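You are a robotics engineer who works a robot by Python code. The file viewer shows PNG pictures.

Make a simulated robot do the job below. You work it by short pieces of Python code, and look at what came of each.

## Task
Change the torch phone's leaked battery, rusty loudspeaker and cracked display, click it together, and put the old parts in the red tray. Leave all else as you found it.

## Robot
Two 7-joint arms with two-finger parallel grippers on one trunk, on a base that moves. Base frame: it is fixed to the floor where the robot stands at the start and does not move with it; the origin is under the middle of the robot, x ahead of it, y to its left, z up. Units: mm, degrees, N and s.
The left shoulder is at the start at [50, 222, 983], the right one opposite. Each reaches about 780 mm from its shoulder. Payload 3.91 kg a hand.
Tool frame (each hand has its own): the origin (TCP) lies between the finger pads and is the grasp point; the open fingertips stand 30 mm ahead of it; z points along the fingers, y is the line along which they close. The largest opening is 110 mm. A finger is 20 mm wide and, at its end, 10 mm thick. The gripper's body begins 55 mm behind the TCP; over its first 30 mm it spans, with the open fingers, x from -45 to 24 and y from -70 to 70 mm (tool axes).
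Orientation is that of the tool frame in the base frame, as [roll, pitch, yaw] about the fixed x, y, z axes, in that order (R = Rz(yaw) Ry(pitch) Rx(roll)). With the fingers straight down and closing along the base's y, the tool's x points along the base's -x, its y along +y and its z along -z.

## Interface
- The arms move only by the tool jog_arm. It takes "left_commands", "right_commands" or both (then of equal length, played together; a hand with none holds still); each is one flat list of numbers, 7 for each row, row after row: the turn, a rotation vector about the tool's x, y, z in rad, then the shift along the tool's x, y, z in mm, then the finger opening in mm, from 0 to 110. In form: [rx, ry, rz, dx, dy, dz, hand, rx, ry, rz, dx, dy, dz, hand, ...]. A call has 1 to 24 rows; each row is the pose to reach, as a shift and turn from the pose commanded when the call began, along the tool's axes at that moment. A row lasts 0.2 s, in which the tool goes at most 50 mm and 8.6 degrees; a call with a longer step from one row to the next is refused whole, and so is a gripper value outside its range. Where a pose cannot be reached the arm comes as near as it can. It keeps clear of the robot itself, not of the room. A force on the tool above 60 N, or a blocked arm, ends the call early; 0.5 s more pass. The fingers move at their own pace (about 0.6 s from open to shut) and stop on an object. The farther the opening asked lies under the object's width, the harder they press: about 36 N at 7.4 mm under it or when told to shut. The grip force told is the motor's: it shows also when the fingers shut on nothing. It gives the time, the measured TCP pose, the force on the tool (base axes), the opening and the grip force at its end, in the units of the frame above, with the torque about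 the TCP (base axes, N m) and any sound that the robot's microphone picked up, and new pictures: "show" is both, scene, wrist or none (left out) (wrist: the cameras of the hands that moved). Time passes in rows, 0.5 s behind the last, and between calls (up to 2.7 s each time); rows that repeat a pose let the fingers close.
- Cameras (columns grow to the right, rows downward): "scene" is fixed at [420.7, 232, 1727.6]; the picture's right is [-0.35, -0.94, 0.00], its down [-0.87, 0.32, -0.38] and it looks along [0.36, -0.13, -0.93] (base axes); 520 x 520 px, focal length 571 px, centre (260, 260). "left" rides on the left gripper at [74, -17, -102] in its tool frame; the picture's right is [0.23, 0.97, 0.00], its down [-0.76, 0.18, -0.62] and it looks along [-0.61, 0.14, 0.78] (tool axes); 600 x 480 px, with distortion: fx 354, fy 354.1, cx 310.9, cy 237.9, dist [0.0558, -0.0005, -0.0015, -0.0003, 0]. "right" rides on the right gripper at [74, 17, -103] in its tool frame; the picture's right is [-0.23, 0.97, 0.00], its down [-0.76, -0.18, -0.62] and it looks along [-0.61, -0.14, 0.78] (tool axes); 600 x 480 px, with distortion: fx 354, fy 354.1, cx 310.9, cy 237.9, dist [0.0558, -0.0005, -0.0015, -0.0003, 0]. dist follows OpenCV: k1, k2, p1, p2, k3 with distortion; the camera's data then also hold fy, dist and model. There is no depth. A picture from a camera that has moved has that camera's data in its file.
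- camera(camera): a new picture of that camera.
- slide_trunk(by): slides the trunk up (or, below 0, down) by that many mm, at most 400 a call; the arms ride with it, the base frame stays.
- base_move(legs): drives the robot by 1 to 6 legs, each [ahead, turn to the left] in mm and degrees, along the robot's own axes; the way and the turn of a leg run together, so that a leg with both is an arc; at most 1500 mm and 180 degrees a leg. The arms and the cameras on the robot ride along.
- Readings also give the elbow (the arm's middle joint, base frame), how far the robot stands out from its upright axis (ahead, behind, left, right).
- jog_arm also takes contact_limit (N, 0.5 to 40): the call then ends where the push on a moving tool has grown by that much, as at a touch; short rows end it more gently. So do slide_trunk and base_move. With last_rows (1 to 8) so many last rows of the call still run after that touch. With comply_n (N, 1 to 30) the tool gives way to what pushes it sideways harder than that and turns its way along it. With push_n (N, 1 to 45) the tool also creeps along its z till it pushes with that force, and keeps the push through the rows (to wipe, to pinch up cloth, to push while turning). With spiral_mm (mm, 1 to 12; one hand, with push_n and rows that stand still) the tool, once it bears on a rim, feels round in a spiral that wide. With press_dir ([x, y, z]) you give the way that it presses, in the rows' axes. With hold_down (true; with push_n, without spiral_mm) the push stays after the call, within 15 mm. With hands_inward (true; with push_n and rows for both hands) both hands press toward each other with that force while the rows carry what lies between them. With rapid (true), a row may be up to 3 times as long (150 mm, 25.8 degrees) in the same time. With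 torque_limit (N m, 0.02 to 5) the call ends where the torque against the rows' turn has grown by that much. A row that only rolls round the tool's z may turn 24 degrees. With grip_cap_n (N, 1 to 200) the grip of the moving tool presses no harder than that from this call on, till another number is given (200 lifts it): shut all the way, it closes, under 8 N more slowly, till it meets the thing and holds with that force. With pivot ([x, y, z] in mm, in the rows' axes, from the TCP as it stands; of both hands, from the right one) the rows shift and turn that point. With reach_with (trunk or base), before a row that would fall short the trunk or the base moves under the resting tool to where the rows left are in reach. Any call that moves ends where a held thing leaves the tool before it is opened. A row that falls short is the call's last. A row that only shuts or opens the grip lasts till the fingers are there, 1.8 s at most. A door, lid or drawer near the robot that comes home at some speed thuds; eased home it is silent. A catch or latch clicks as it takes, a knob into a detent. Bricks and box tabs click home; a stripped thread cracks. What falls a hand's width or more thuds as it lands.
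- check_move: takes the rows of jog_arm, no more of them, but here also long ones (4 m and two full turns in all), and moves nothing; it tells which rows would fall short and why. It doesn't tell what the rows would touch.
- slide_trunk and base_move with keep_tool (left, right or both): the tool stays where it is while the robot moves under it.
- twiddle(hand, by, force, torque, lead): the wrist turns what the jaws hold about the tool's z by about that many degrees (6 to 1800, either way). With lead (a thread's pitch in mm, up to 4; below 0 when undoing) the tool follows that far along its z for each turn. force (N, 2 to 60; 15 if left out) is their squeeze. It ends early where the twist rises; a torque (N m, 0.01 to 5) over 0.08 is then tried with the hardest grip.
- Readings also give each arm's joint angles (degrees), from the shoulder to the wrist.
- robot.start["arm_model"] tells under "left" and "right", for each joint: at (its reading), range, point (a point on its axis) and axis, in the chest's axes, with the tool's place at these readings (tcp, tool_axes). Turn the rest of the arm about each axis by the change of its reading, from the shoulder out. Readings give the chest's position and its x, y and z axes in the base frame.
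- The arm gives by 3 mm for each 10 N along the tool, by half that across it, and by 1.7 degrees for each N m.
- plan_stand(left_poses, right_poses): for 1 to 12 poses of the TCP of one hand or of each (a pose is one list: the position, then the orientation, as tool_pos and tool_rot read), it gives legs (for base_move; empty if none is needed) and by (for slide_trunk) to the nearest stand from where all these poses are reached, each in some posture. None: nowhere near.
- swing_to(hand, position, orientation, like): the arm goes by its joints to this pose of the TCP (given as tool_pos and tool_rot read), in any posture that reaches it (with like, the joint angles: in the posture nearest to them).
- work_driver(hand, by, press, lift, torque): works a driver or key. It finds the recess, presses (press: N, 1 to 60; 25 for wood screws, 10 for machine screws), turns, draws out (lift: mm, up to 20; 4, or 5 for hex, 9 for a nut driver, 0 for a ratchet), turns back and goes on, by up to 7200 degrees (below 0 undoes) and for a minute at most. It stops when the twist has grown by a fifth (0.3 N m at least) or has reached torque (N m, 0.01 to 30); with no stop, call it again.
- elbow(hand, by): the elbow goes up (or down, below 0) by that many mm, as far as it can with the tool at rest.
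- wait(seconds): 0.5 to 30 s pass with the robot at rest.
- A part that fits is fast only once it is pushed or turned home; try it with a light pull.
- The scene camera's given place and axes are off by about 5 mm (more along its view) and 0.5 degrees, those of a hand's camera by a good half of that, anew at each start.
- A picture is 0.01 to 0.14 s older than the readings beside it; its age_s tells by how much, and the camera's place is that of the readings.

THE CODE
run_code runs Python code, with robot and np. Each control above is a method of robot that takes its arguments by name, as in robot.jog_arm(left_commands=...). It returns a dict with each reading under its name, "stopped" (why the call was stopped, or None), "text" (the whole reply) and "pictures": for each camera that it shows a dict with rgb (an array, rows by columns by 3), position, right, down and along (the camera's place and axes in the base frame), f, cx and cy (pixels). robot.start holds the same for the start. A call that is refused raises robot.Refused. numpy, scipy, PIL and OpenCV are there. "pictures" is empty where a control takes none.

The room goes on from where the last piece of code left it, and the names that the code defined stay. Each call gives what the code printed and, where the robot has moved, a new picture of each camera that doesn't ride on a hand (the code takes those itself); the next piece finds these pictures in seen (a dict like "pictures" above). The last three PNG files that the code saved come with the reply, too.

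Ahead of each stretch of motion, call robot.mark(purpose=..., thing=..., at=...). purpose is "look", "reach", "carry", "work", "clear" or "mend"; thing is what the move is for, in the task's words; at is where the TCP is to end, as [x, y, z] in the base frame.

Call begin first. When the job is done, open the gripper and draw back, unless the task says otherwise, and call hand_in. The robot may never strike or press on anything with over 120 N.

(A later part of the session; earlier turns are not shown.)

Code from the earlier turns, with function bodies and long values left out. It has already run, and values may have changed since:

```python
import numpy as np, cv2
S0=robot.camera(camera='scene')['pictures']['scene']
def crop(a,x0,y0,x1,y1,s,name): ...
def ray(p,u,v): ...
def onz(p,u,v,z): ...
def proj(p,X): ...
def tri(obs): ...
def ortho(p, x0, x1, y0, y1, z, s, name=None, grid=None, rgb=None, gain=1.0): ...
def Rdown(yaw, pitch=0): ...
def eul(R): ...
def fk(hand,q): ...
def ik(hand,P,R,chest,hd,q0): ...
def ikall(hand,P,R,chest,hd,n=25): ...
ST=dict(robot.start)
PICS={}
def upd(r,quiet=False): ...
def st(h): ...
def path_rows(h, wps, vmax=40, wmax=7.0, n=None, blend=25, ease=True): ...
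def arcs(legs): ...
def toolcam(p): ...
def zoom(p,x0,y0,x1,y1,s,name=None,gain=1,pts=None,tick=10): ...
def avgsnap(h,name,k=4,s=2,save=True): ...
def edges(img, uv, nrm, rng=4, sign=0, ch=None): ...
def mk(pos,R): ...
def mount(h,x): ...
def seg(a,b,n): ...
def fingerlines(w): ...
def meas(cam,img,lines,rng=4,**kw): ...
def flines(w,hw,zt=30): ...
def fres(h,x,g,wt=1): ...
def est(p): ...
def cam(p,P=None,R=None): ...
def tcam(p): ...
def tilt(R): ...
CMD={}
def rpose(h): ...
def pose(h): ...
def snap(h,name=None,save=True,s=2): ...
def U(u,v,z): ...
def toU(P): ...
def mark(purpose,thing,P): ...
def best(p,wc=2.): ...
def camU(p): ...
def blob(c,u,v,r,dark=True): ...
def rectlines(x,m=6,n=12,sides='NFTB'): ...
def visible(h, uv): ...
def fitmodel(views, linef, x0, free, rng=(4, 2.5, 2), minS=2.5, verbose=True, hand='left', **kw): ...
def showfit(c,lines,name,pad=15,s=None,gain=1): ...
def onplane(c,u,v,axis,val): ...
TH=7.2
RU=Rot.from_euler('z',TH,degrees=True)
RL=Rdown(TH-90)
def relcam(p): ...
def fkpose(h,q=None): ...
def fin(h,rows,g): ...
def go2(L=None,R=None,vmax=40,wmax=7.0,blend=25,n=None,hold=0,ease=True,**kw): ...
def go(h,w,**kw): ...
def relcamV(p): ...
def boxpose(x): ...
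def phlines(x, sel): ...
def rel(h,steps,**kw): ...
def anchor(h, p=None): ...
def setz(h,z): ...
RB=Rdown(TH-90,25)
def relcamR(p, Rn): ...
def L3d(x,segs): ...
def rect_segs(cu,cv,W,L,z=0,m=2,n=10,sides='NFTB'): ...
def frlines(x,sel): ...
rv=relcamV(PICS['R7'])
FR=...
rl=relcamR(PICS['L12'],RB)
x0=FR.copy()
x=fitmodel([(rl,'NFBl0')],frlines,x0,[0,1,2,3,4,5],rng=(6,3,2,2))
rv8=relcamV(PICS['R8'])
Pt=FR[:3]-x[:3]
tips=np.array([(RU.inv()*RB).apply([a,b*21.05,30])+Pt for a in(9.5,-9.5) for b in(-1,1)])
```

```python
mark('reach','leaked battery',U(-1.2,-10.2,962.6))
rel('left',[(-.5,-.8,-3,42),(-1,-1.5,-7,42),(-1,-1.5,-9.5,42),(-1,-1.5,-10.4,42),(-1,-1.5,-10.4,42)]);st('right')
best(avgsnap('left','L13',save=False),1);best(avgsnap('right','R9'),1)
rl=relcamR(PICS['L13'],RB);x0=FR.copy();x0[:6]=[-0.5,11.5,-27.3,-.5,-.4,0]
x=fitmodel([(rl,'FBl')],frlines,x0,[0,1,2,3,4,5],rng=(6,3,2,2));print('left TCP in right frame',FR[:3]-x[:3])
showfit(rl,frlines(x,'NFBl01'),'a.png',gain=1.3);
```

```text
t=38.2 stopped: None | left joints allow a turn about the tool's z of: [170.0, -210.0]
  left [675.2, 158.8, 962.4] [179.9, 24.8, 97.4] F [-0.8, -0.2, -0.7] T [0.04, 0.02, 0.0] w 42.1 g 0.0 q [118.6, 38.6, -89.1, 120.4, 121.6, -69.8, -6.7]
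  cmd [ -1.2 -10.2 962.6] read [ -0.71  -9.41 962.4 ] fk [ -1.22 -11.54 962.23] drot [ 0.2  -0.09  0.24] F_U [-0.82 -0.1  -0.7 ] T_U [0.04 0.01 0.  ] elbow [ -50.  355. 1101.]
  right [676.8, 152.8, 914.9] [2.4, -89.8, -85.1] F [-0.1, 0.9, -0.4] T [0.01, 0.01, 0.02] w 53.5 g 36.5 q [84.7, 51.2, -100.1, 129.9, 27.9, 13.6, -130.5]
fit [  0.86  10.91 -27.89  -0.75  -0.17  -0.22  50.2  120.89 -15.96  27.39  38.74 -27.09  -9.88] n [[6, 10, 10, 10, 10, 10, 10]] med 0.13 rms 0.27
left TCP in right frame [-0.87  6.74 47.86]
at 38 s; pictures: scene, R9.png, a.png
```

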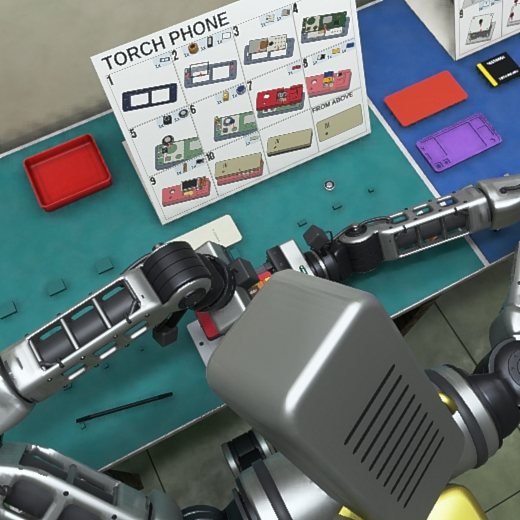

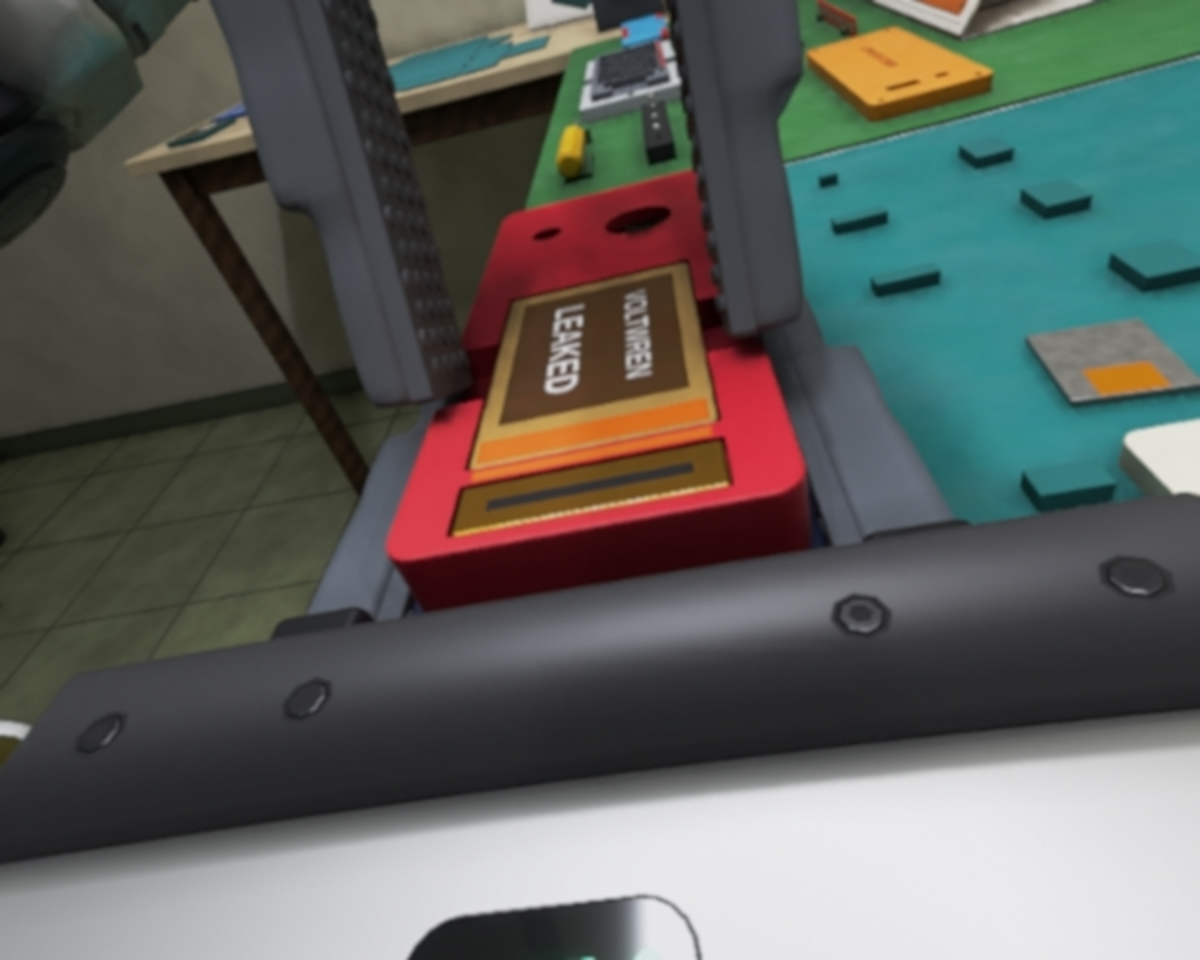

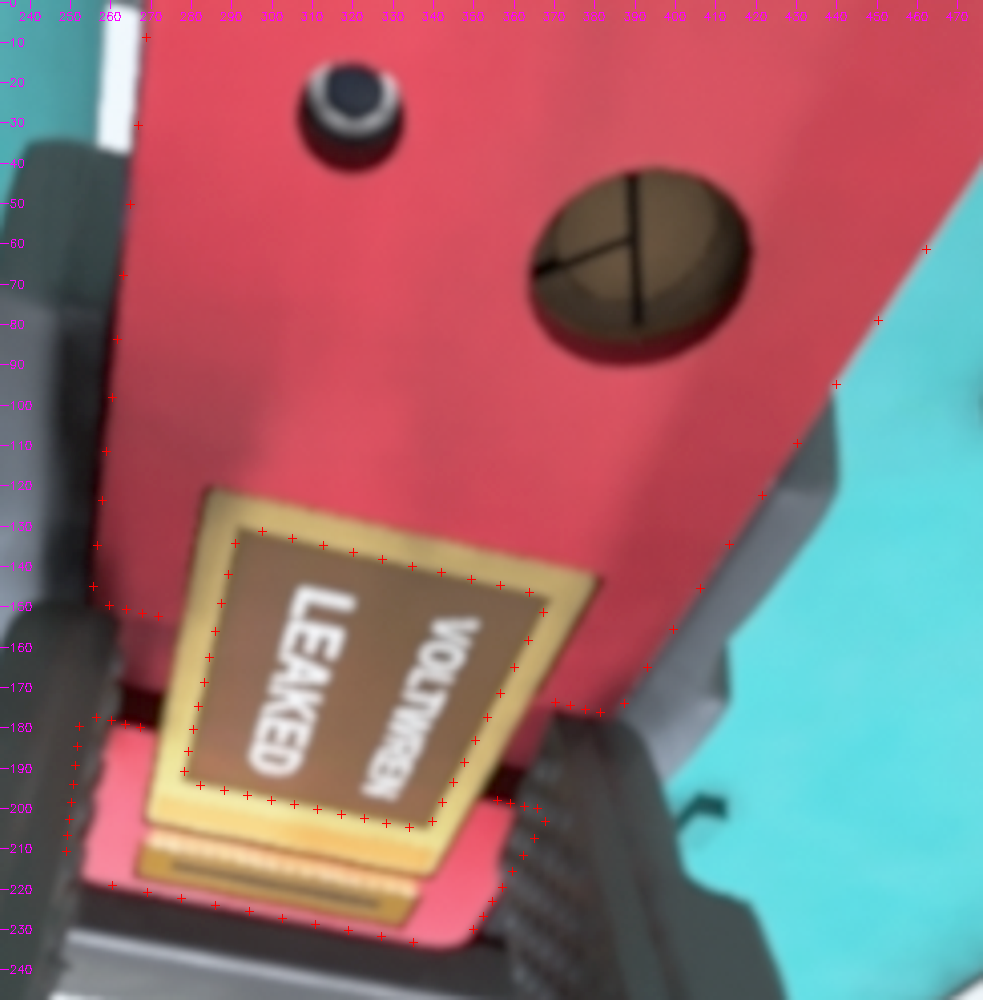

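```python
rel('left',[(.7,-.4,-.6,39),(.7,-.4,-.6,0),(.7,-.4,-.6,0)]);st('right')
best(avgsnap('left','L14',save=False),1)
assert 32<ST['left_gripper_width']<35.5
mark('work','leaked battery',U(-0.5,-10.6,974))
r=rel('left',[(0,0,z,0) for z in (1,2.5,4,5.5,7,8.5,10,12)],contact_limit=25);st('right')
best(avgsnap('left','L15'),1);best(avgsnap('right','R10'),1);
```

```text
t=39.4 stopped: None | left joints allow a turn about the tool's z of: [170.0, -210.0]
  left [676.0, 159.2, 961.8] [180.0, 24.8, 97.4] F [-0.2, 0.4, 0.0] T [0.01, 0.0, 0.01] w 32.8 g 28.7 q [118.5, 38.6, -89.1, 120.1, 121.6, -70.0, -7.0]
  cmd [ -0.5 -10.6 962. ] read [  0.13  -9.12 961.8 ] fk [  0.4  -11.08 962.4 ] drot [0.2 0.  0.2] F_U [-0.15  0.42  0.  ] T_U [ 0.01 -0.    0.01] elbow [ -50.  355. 1101.]
  right [676.9, 152.7, 914.9] [-19.6, -90.0, -63.2] F [0.2, 0.0, -0.6] T [-0.02, 0.01, -0.01] w 53.5 g 36.2 q [84.7, 51.2, -100.1, 129.9, 27.9, 13.6, -130.5]
t=41.4 stopped: None | left joints allow a turn about the tool's z of: [170.0, -210.0] ; heard: pop
  left [676.4, 158.1, 973.5] [180.0, 24.8, 97.4] F [0.4, -0.4, 0.3] T [0.0, -0.01, -0.01] w 32.8 g 28.3 q [119.3, 38.2, -87.9, 119.0, 123.0, -71.4, -7.0]
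  cmd [ -0.5 -10.6 974. ] read [  0.39 -10.26 973.5 ] fk [ -0.84 -11.77 973.47] drot [0.2 0.  0.2] F_U [ 0.35 -0.45  0.3 ] T_U [-0.   -0.01 -0.01] elbow [ -52.  352. 1105.]
  right [676.8, 152.7, 914.9] [0.7, -89.9, -83.6] F [0.3, 0.1, 0.6] T [-0.01, -0.01, 0.01] w 53.5 g 35.6 q [84.7, 51.2, -100.1, 129.9, 27.9, 13.6, -130.5]
at 41 s; pictures: scene, L15.png, R10.png
```

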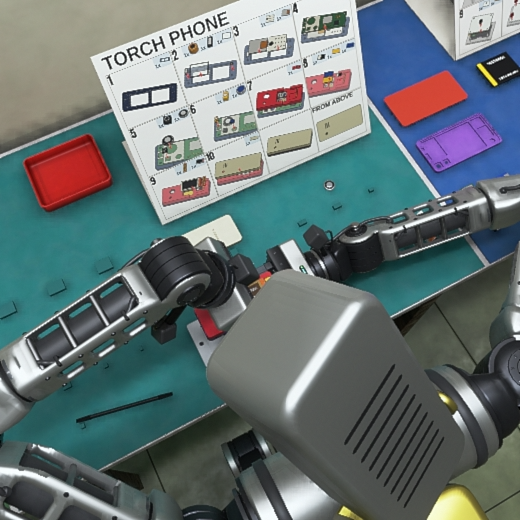

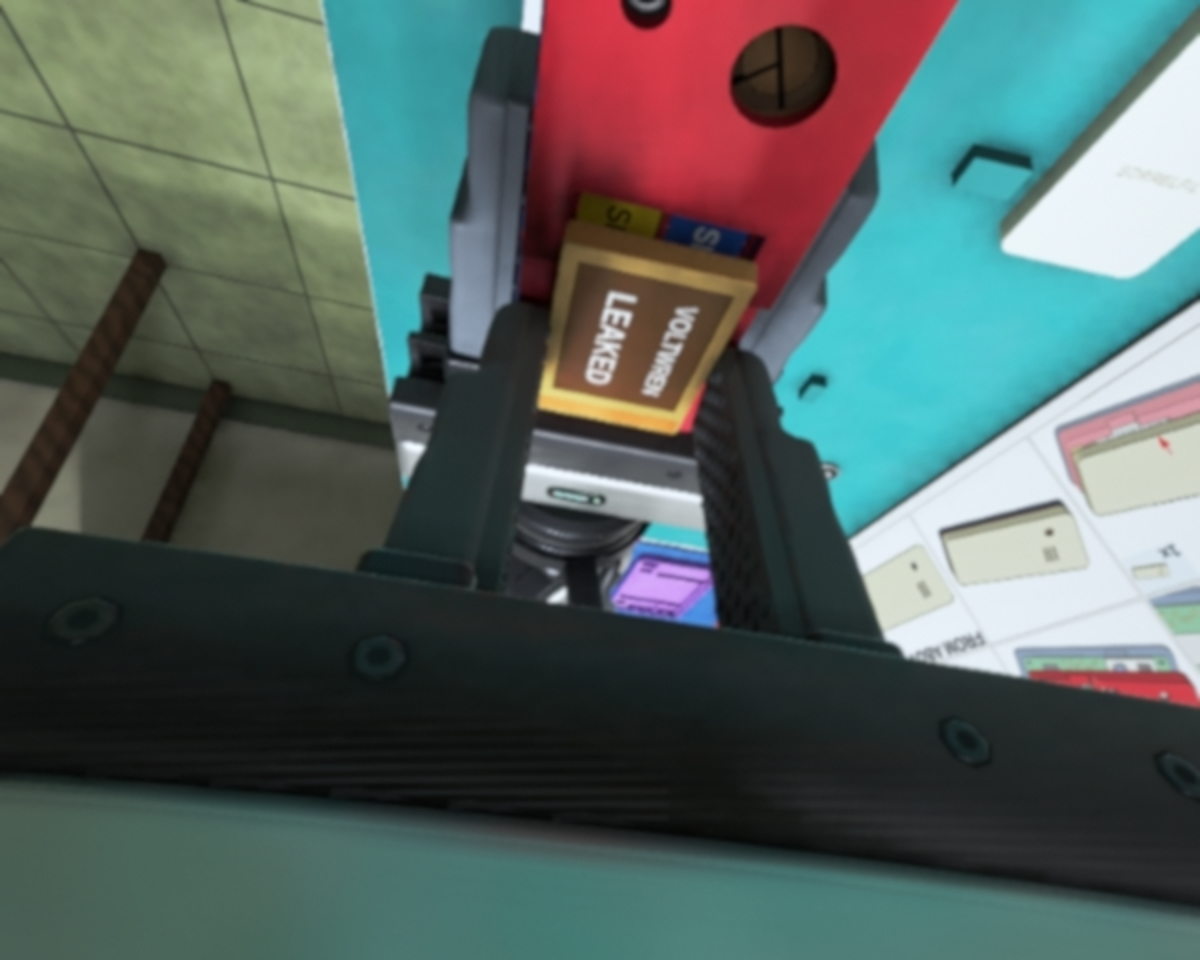

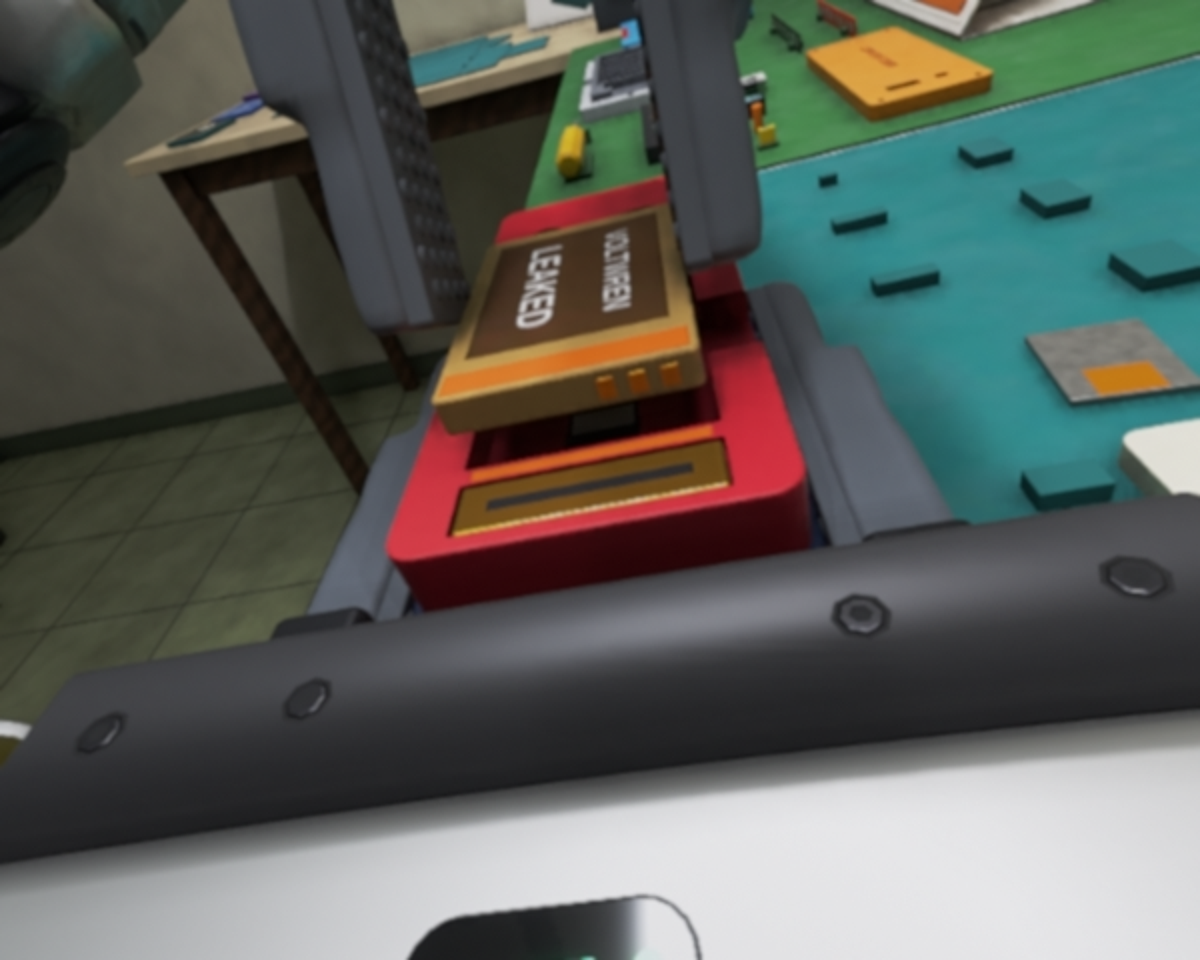

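```python
for u,v in [(68,485),(272,398),(338,535),(135,622)]: print(toU(onz(S0,u/3-.33,v/3-.33,847)))
for u,v,z in [(603,1031,832),(845,911,832),(490,674,822)]: print('chk',toU(onz(S0,u/3-.33,v/3-.33,z)))
RT=Rdown(TH,25)
mark('carry','leaked battery',U(376,178,858))
go('left',[(U(0,-8,990),RB,0),(U(170,140,975),Rdown(TH-35,25),0),(U(350,178,925),RT,0),(U(376,178,895),RT,0)],vmax=40,blend=20)
best(avgsnap('left','L16'),1);best(avgsnap('right','R11'),1);
```

```text
[441.91 218.86 847.  ]
[443.72  88.29 847.  ]
[335.43  88.51 847.  ]
[335.75 214.11 847.  ]
chk [ -2.95  76.74 832.  ]
chk [ -3.45 -69.52 832.  ]
chk [223.53  44.29 822.  ]
t=45.3 stopped: None | left joints allow a turn about the tool's z of: [190.0, -150.0]
  left [1025.2, 393.0, 892.8] [179.8, 25.1, -172.8] F [1.4, -0.1, -0.6] T [0.0, 0.04, -0.04] w 32.8 g 28.5 q [103.9, 17.1, -108.3, 37.0, 100.7, -68.6, 20.0]
  cmd [376. 178. 895.] read [375.88 179.07 892.8 ] fk [375.16 177.26 893.21] drot [ 0.18 -0.1   0.08] F_U [ 1.38 -0.27 -0.6 ] T_U [ 0.01  0.04 -0.04] elbow [  16.  251. 1045.]
at 45 s; pictures: scene, L16.png, R11.png
```

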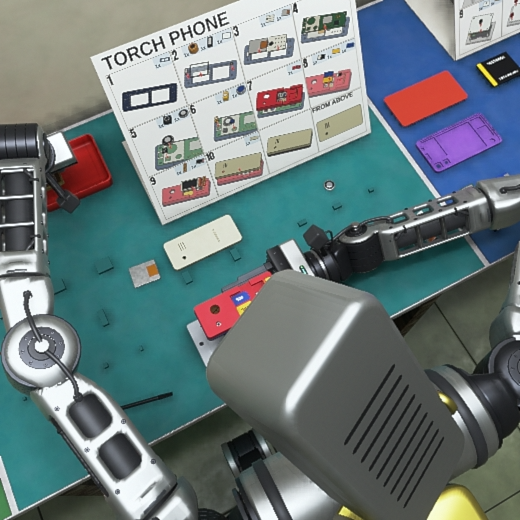

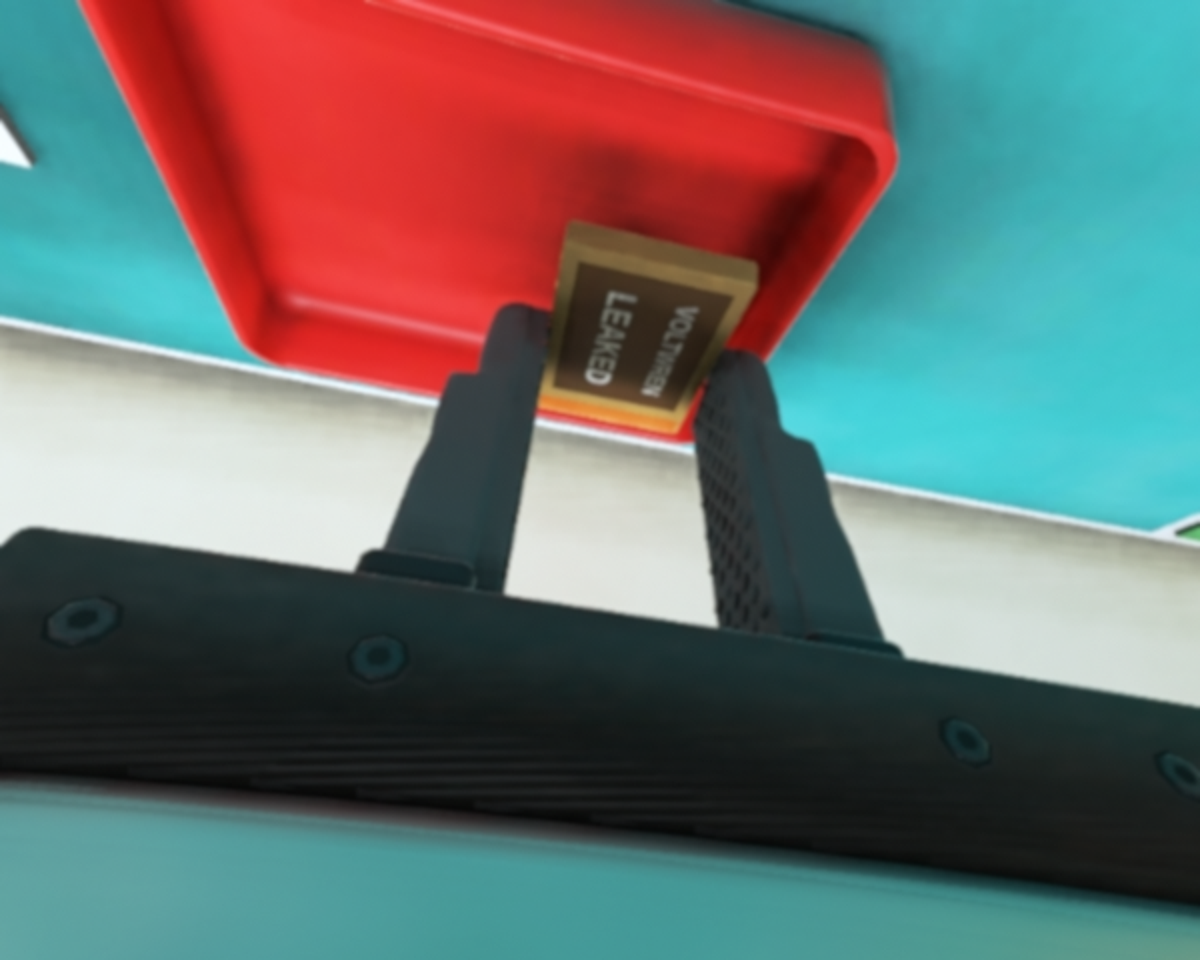

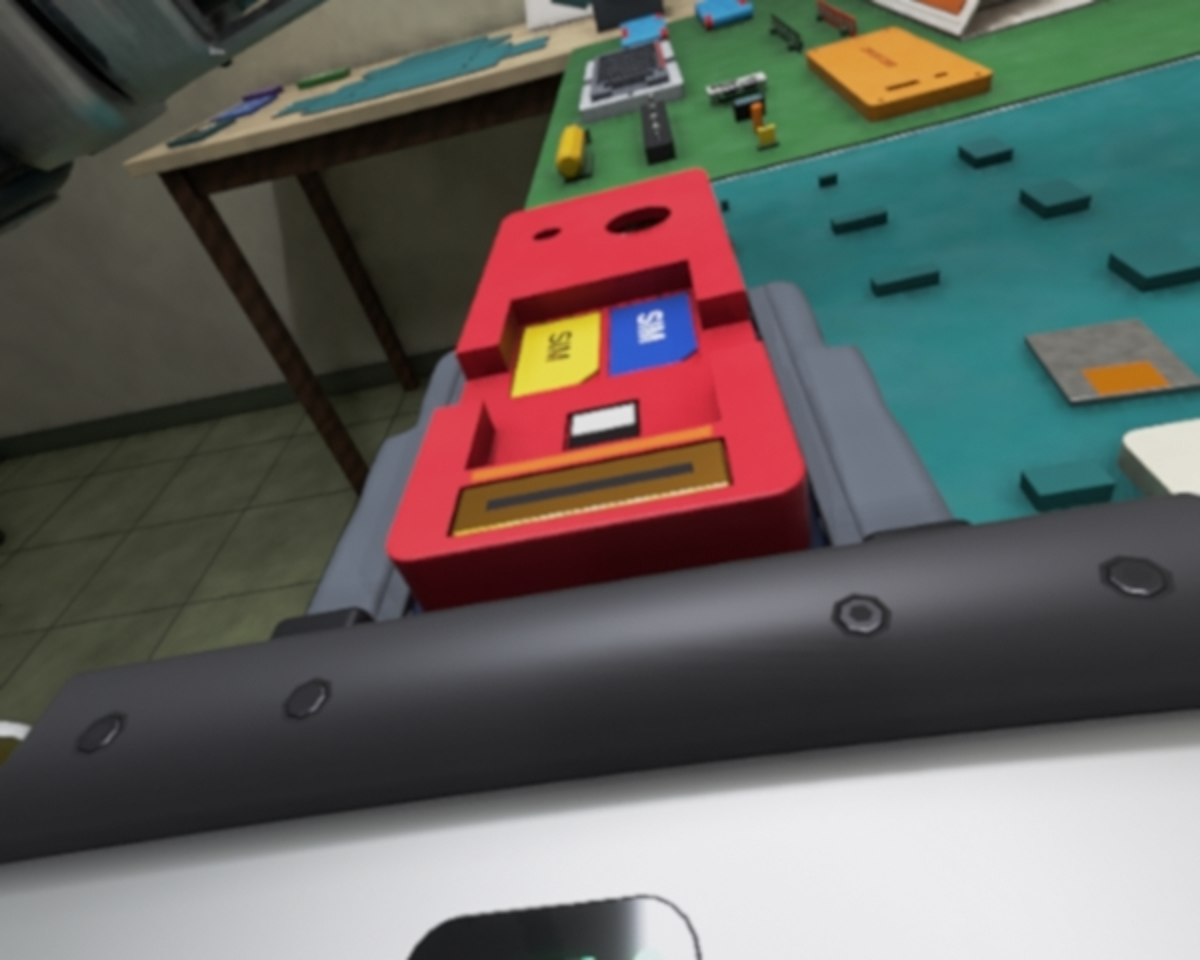

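```python
c=camU(PICS['L16'])
for z in(847,):
    print([onz(c,u/2,v/2,z).round(1) for u,v in[(888,140),(620,68),(400,5),(820,280),(85,5),(240,340),(400,390),(640,432)]])
print([onz(c,u/2,v/2,822).round(1) for u,v in[(870,45),(760,10)]])
ortho(c,320,470,60,250,847,6,'a.png',10);
```

```text
[array([340.2, 209.9, 847. ]), array([339.7, 165.8, 847. ]), array([339.5, 133.4, 847. ]), array([371.9, 213.8, 847. ]), array([353.3,  87.4, 847. ]), array([436. ,  86.5, 847. ]), array([445.4, 125.1, 847. ]), array([443.4, 192.9, 847. ])]
[array([341.3, 208.7, 822. ]), array([340.5, 188. , 822. ])]
at 45 s; pictures: a.png
```

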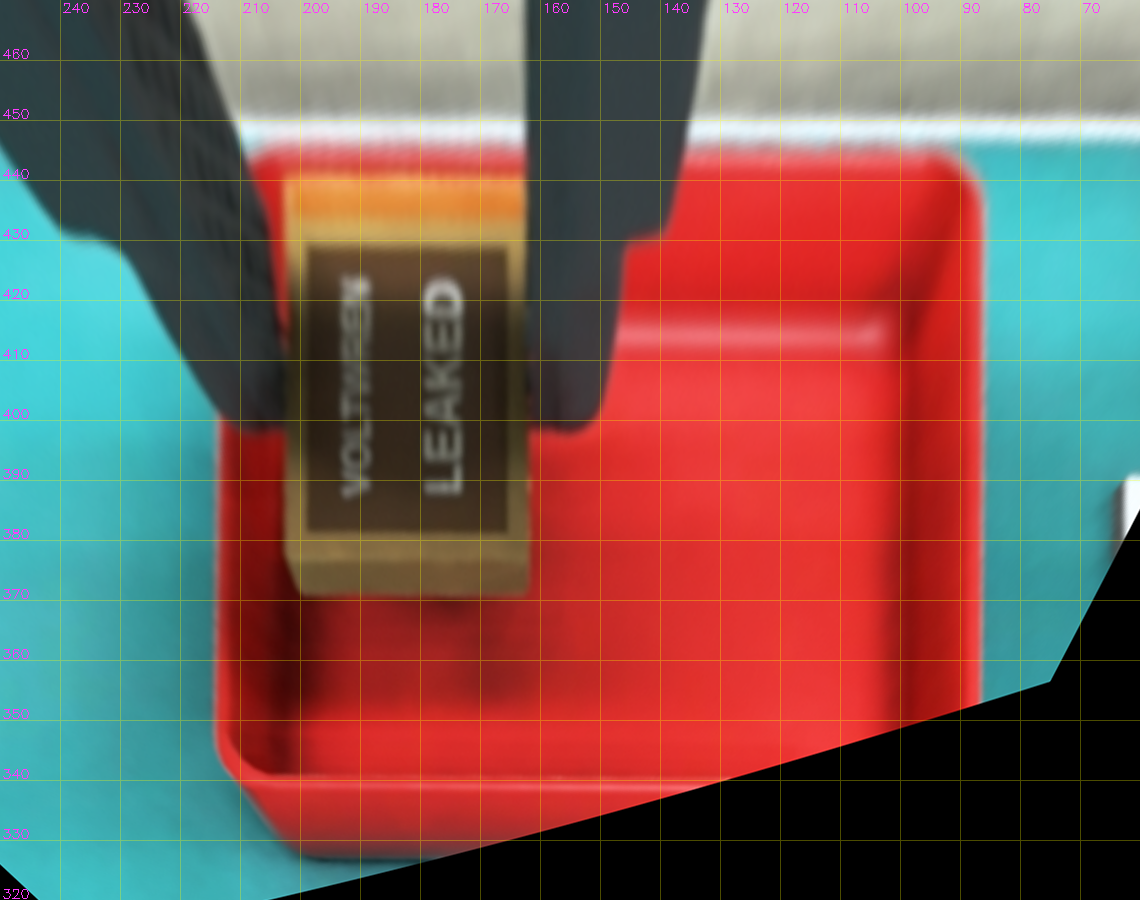

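```python
mark('carry','leaked battery',U(378,173,858.5))
go('left',[(U(378,173,880),RT,0),(U(378,173,858.5),RT,0)],vmax=12,blend=5)
best(avgsnap('left','L17',save=False),1)
if abs(ST['left_contact_force'][2])<6:
    mark('clear','leaked battery',U(365,173,900))
    rel('left',[(0,0,0,39)])
    best(avgsnap('left','L18'),1)
```

```text
t=46.7 stopped: None | left joints allow a turn about the tool's z of: [190.0, -150.0]
  left [1028.4, 388.9, 859.8] [179.9, 25.0, -173.0] F [-0.7, -0.4, 2.1] T [-0.06, 0.04, -0.03] w 32.8 g 28.5 q [100.5, 17.0, -108.1, 37.7, 99.0, -65.4, 21.2]
  cmd [378.  173.  858.5] read [378.54 174.6  859.8 ] fk [377.89 172.56 859.48] drot [ 0.09 -0.   -0.16] F_U [-0.74 -0.31  2.1 ] T_U [-0.05  0.05 -0.03] elbow [  21.  250. 1029.]
t=47.3 stopped: None | left joints allow a turn about the tool's z of: [190.0, -150.0]
  left [1028.3, 388.9, 858.9] [180.0, 25.1, -172.7] F [0.2, 0.6, 1.4] T [0.01, -0.02, -0.01] w 38.9 g 0.1 q [100.4, 17.1, -108.0, 37.7, 99.0, -65.3, 21.3]
  cmd [378.  173.  858.5] read [378.45 174.62 858.9 ] fk [379.21 173.85 858.66] drot [ 0.  -0.1  0.1] F_U [0.27 0.57 1.4 ] T_U [ 0.01 -0.02 -0.01] elbow [  17.  250. 1031.]
at 47 s; pictures: scene, L18.png
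```

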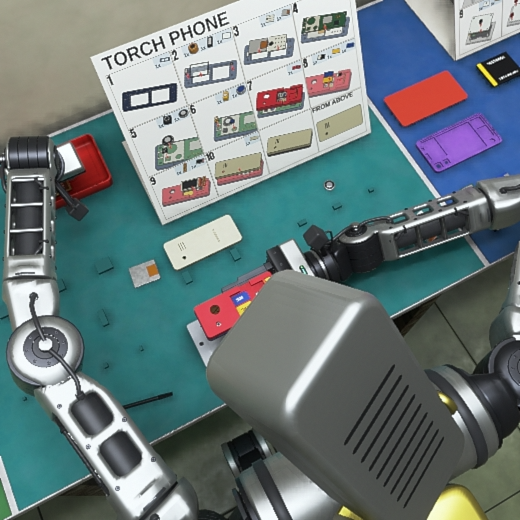

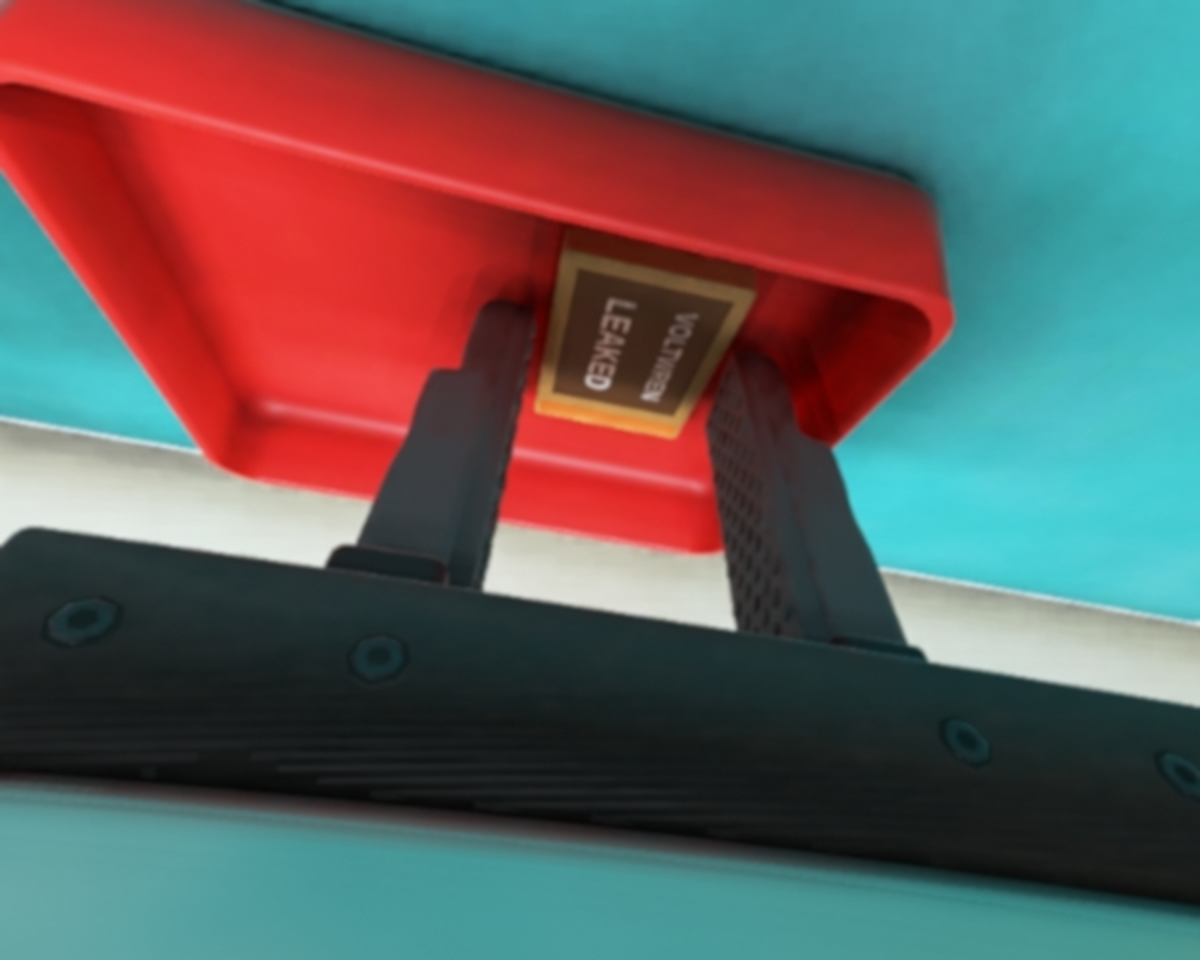

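```python
mark('reach','red middle frame',U(-0.3,4.5,960.5))
go('left',[(U(374,173,900),RT,39),(U(330,170,945),Rdown(TH-8,23),45),(U(150,120,1000),Rdown(TH-50,10),60),(U(4,8,1000),RL,62),(U(-0.3,4.5,985),RL,62),(U(-0.3,4.5,960.5),RL,62)],vmax=40,blend=18,hold=2)
best(avgsnap('left','L19'),1);best(avgsnap('right','R12'),1)
rl=relcamR(PICS['L19'],RL);x0=FR.copy();x0[:6]=[0,-2.2,-25,0,0,0]
def frl2(x,sel):
    W,L=x[6:8];S=[([-W/2,14,0],[-W/2,L/2-6,0],12),([W/2,14,0],[W/2,L/2-6,0],12),([-W/2,-L/2+6,0],[-W/2,-32,0],6),([W/2,-L/2+6,0],[W/2,-32,0],6),([-W/2+6,L/2,0],[W/2-6,L/2,0],10),([-W/2+6,-L/2,0],[W/2-6,-L/2,0],10)]
    return L3d(x,S)
x=fitmodel([(rl,'')],frl2,x0,[0,1,2,3,4,5],rng=(7,3,2,2));print('left TCP in right frame',FR[:3]-x[:3])
showfit(rl,frl2(x,''),'a.png',gain=1.3);
```

```text
t=51.4 stopped: None | left joints allow a turn about the tool's z of: [180.0, -210.0]
  left [674.0, 173.3, 961.9] [180.0, 0.2, 97.0] F [-1.7, 0.1, 0.2] T [-0.01, -0.03, -0.02] w 62.1 g 0.0 q [123.8, 25.3, -91.8, 111.9, 123.0, -90.4, -3.5]
  cmd [ -0.3   4.5 960.5] read [ -0.08   5.12 961.9 ] fk [ -0.99   4.23 961.25] drot [-0.2  0.  -0.2] F_U [-1.67  0.31  0.2 ] T_U [-0.01 -0.03 -0.02] elbow [ -37.  292. 1141.]
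fit [  1.17  -2.02 -25.91  -0.38  -0.81   0.32  50.2  120.89 -15.96  27.39  38.74 -27.09  -9.88] n [[12, 12, 6, 6, 10, 10]] med 0.15 rms 0.45
left TCP in right frame [-1.18 19.66 45.89]
at 51 s; pictures: scene, L19.png, R12.png, a.png
```

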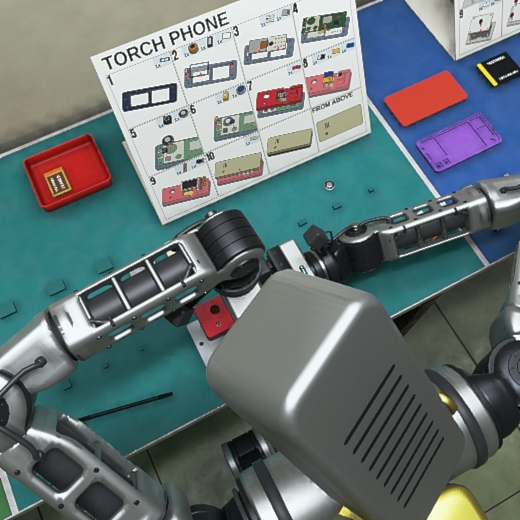

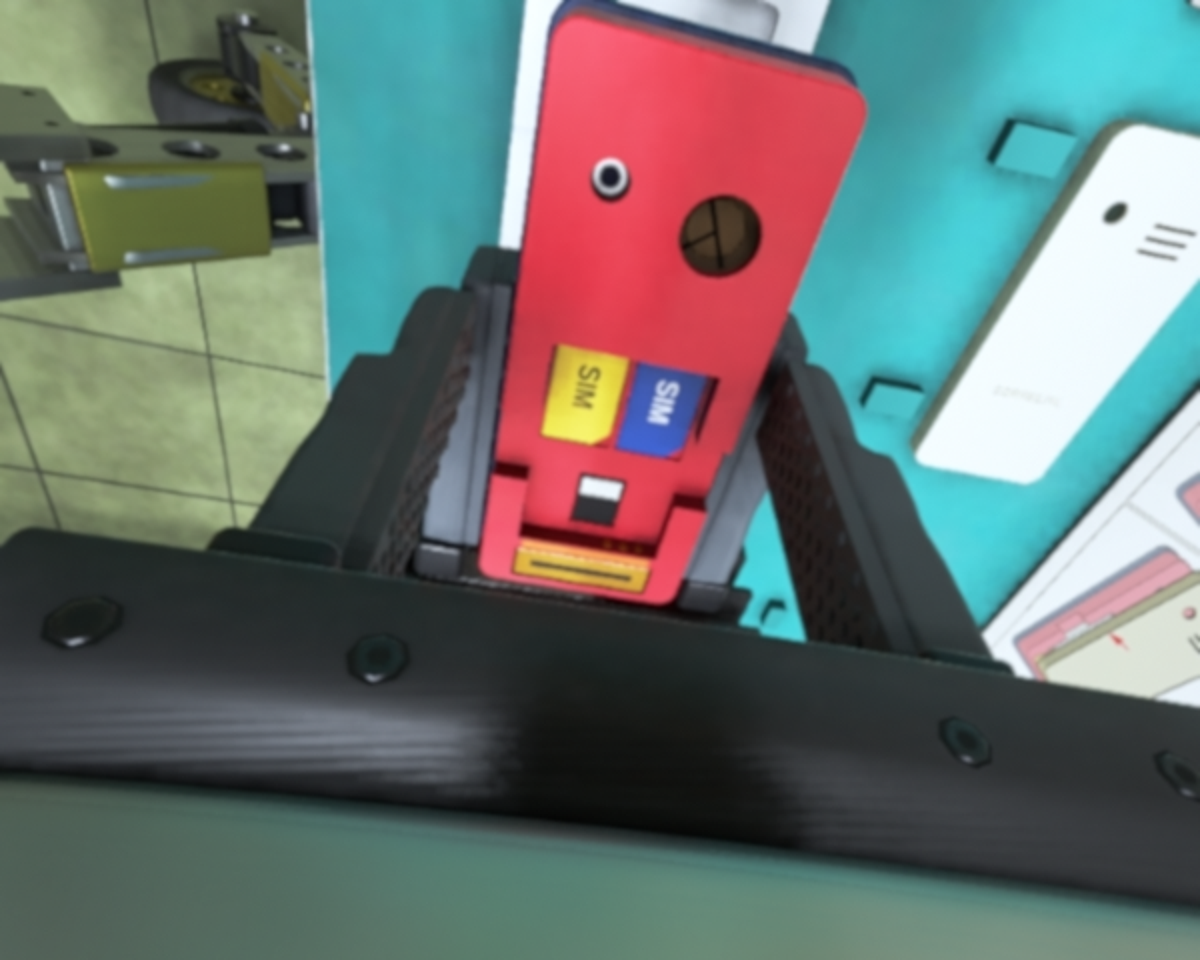

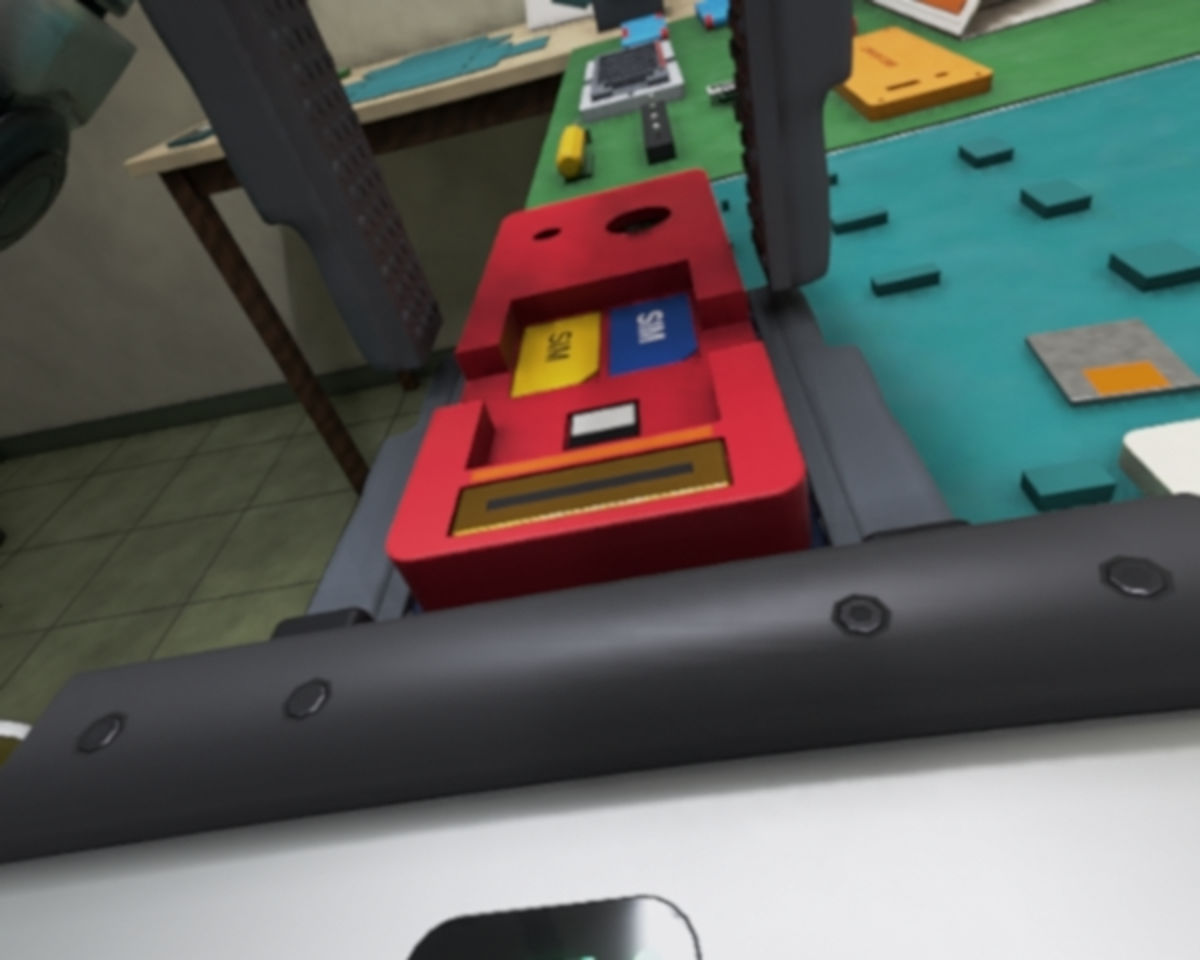

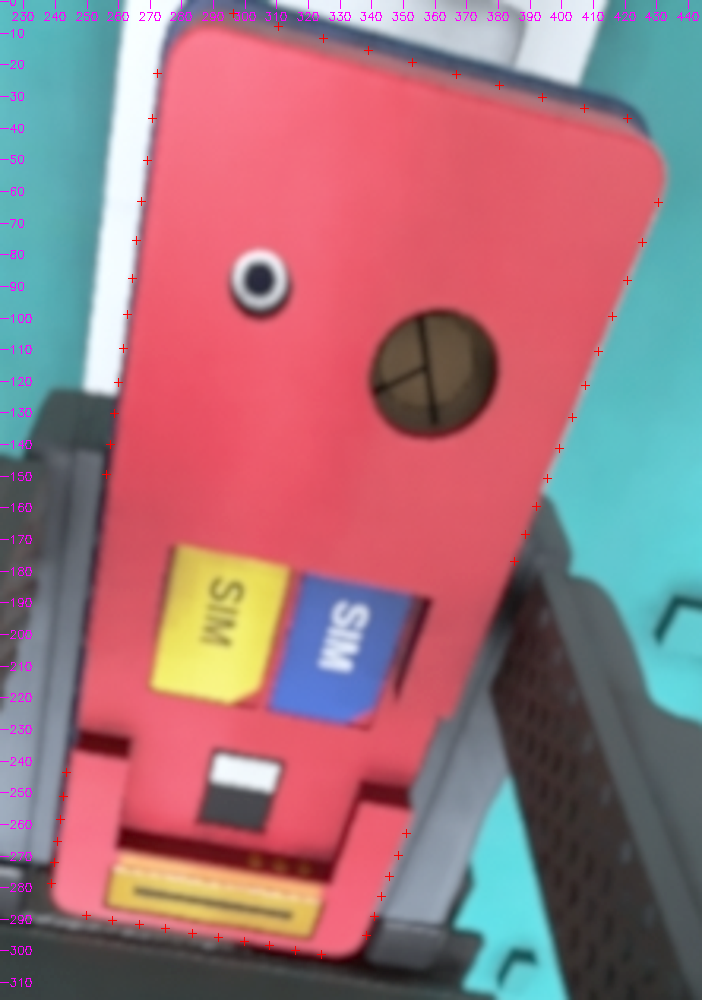

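```python
rel('left',[(.7,0,-2.2,56),(.7,0,-2.2,0),(.7,0,-2.2,0)]);st('right')
best(avgsnap('left','L20',save=False),1);best(avgsnap('right','R13',save=False),1)
assert 49<ST['left_gripper_width']<52
FRGRIP=CMD['left']
mark('work','red middle frame',U(0.4,4.5,972))
r=rel('left',[(0,0,z,0) for z in (1,2.5,4,5.5,7,8.5,10,12,14)],contact_limit=32);st('right')
best(avgsnap('left','L21'),1);best(avgsnap('right','R14'),1);
```

```text
t=52.5 stopped: None | left joints allow a turn about the tool's z of: [180.0, -210.0]
  left [674.4, 173.0, 959.7] [180.0, 0.2, 97.0] F [-0.5, -0.8, 0.1] T [0.02, 0.0, 0.0] w 50.0 g 28.4 q [123.4, 25.3, -92.0, 111.8, 122.6, -90.2, -3.7]
  cmd [  0.4   4.5 958.3] read [  0.28   4.77 959.7 ] fk [  1.02   4.05 958.78] drot [-0.2  0.  -0.2] F_U [-0.6  -0.73  0.1 ] T_U [ 0.02 -0.    0.  ] elbow [ -37.  293. 1135.]
  right [676.9, 152.8, 915.0] [-17.0, -89.9, -65.8] F [0.5, -0.1, -1.0] T [-0.02, 0.03, -0.03] w 53.5 g 36.8 q [84.7, 51.2, -100.1, 129.9, 28.0, 13.6, -130.5]
t=54.8 stopped: None | left joints allow a turn about the tool's z of: [180.0, -210.0] ; heard: pop
  left [674.1, 173.4, 972.1] [179.9, 0.2, 97.0] F [-0.1, -0.3, -0.6] T [0.01, 0.05, 0.01] w 50.0 g 28.4 q [124.3, 25.1, -90.9, 110.2, 123.8, -91.9, -4.3]
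  cmd [  0.4   4.5 972.3] read [  0.03   5.21 972.1 ] fk [  1.64   4.   971.81] drot [-0.2 -0.1 -0.2] F_U [-0.14 -0.29 -0.6 ] T_U [0.02 0.05 0.01] elbow [ -37.  291. 1141.]
  right [676.8, 152.8, 914.9] [1.6, -89.8, -84.4] F [-0.5, 0.0, -0.3] T [0.0, 0.02, 0.01] w 53.5 g 36.8 q [84.7, 51.2, -100.1, 129.9, 27.9, 13.6, -130.5]
at 55 s; pictures: scene, L21.png, R14.png
```

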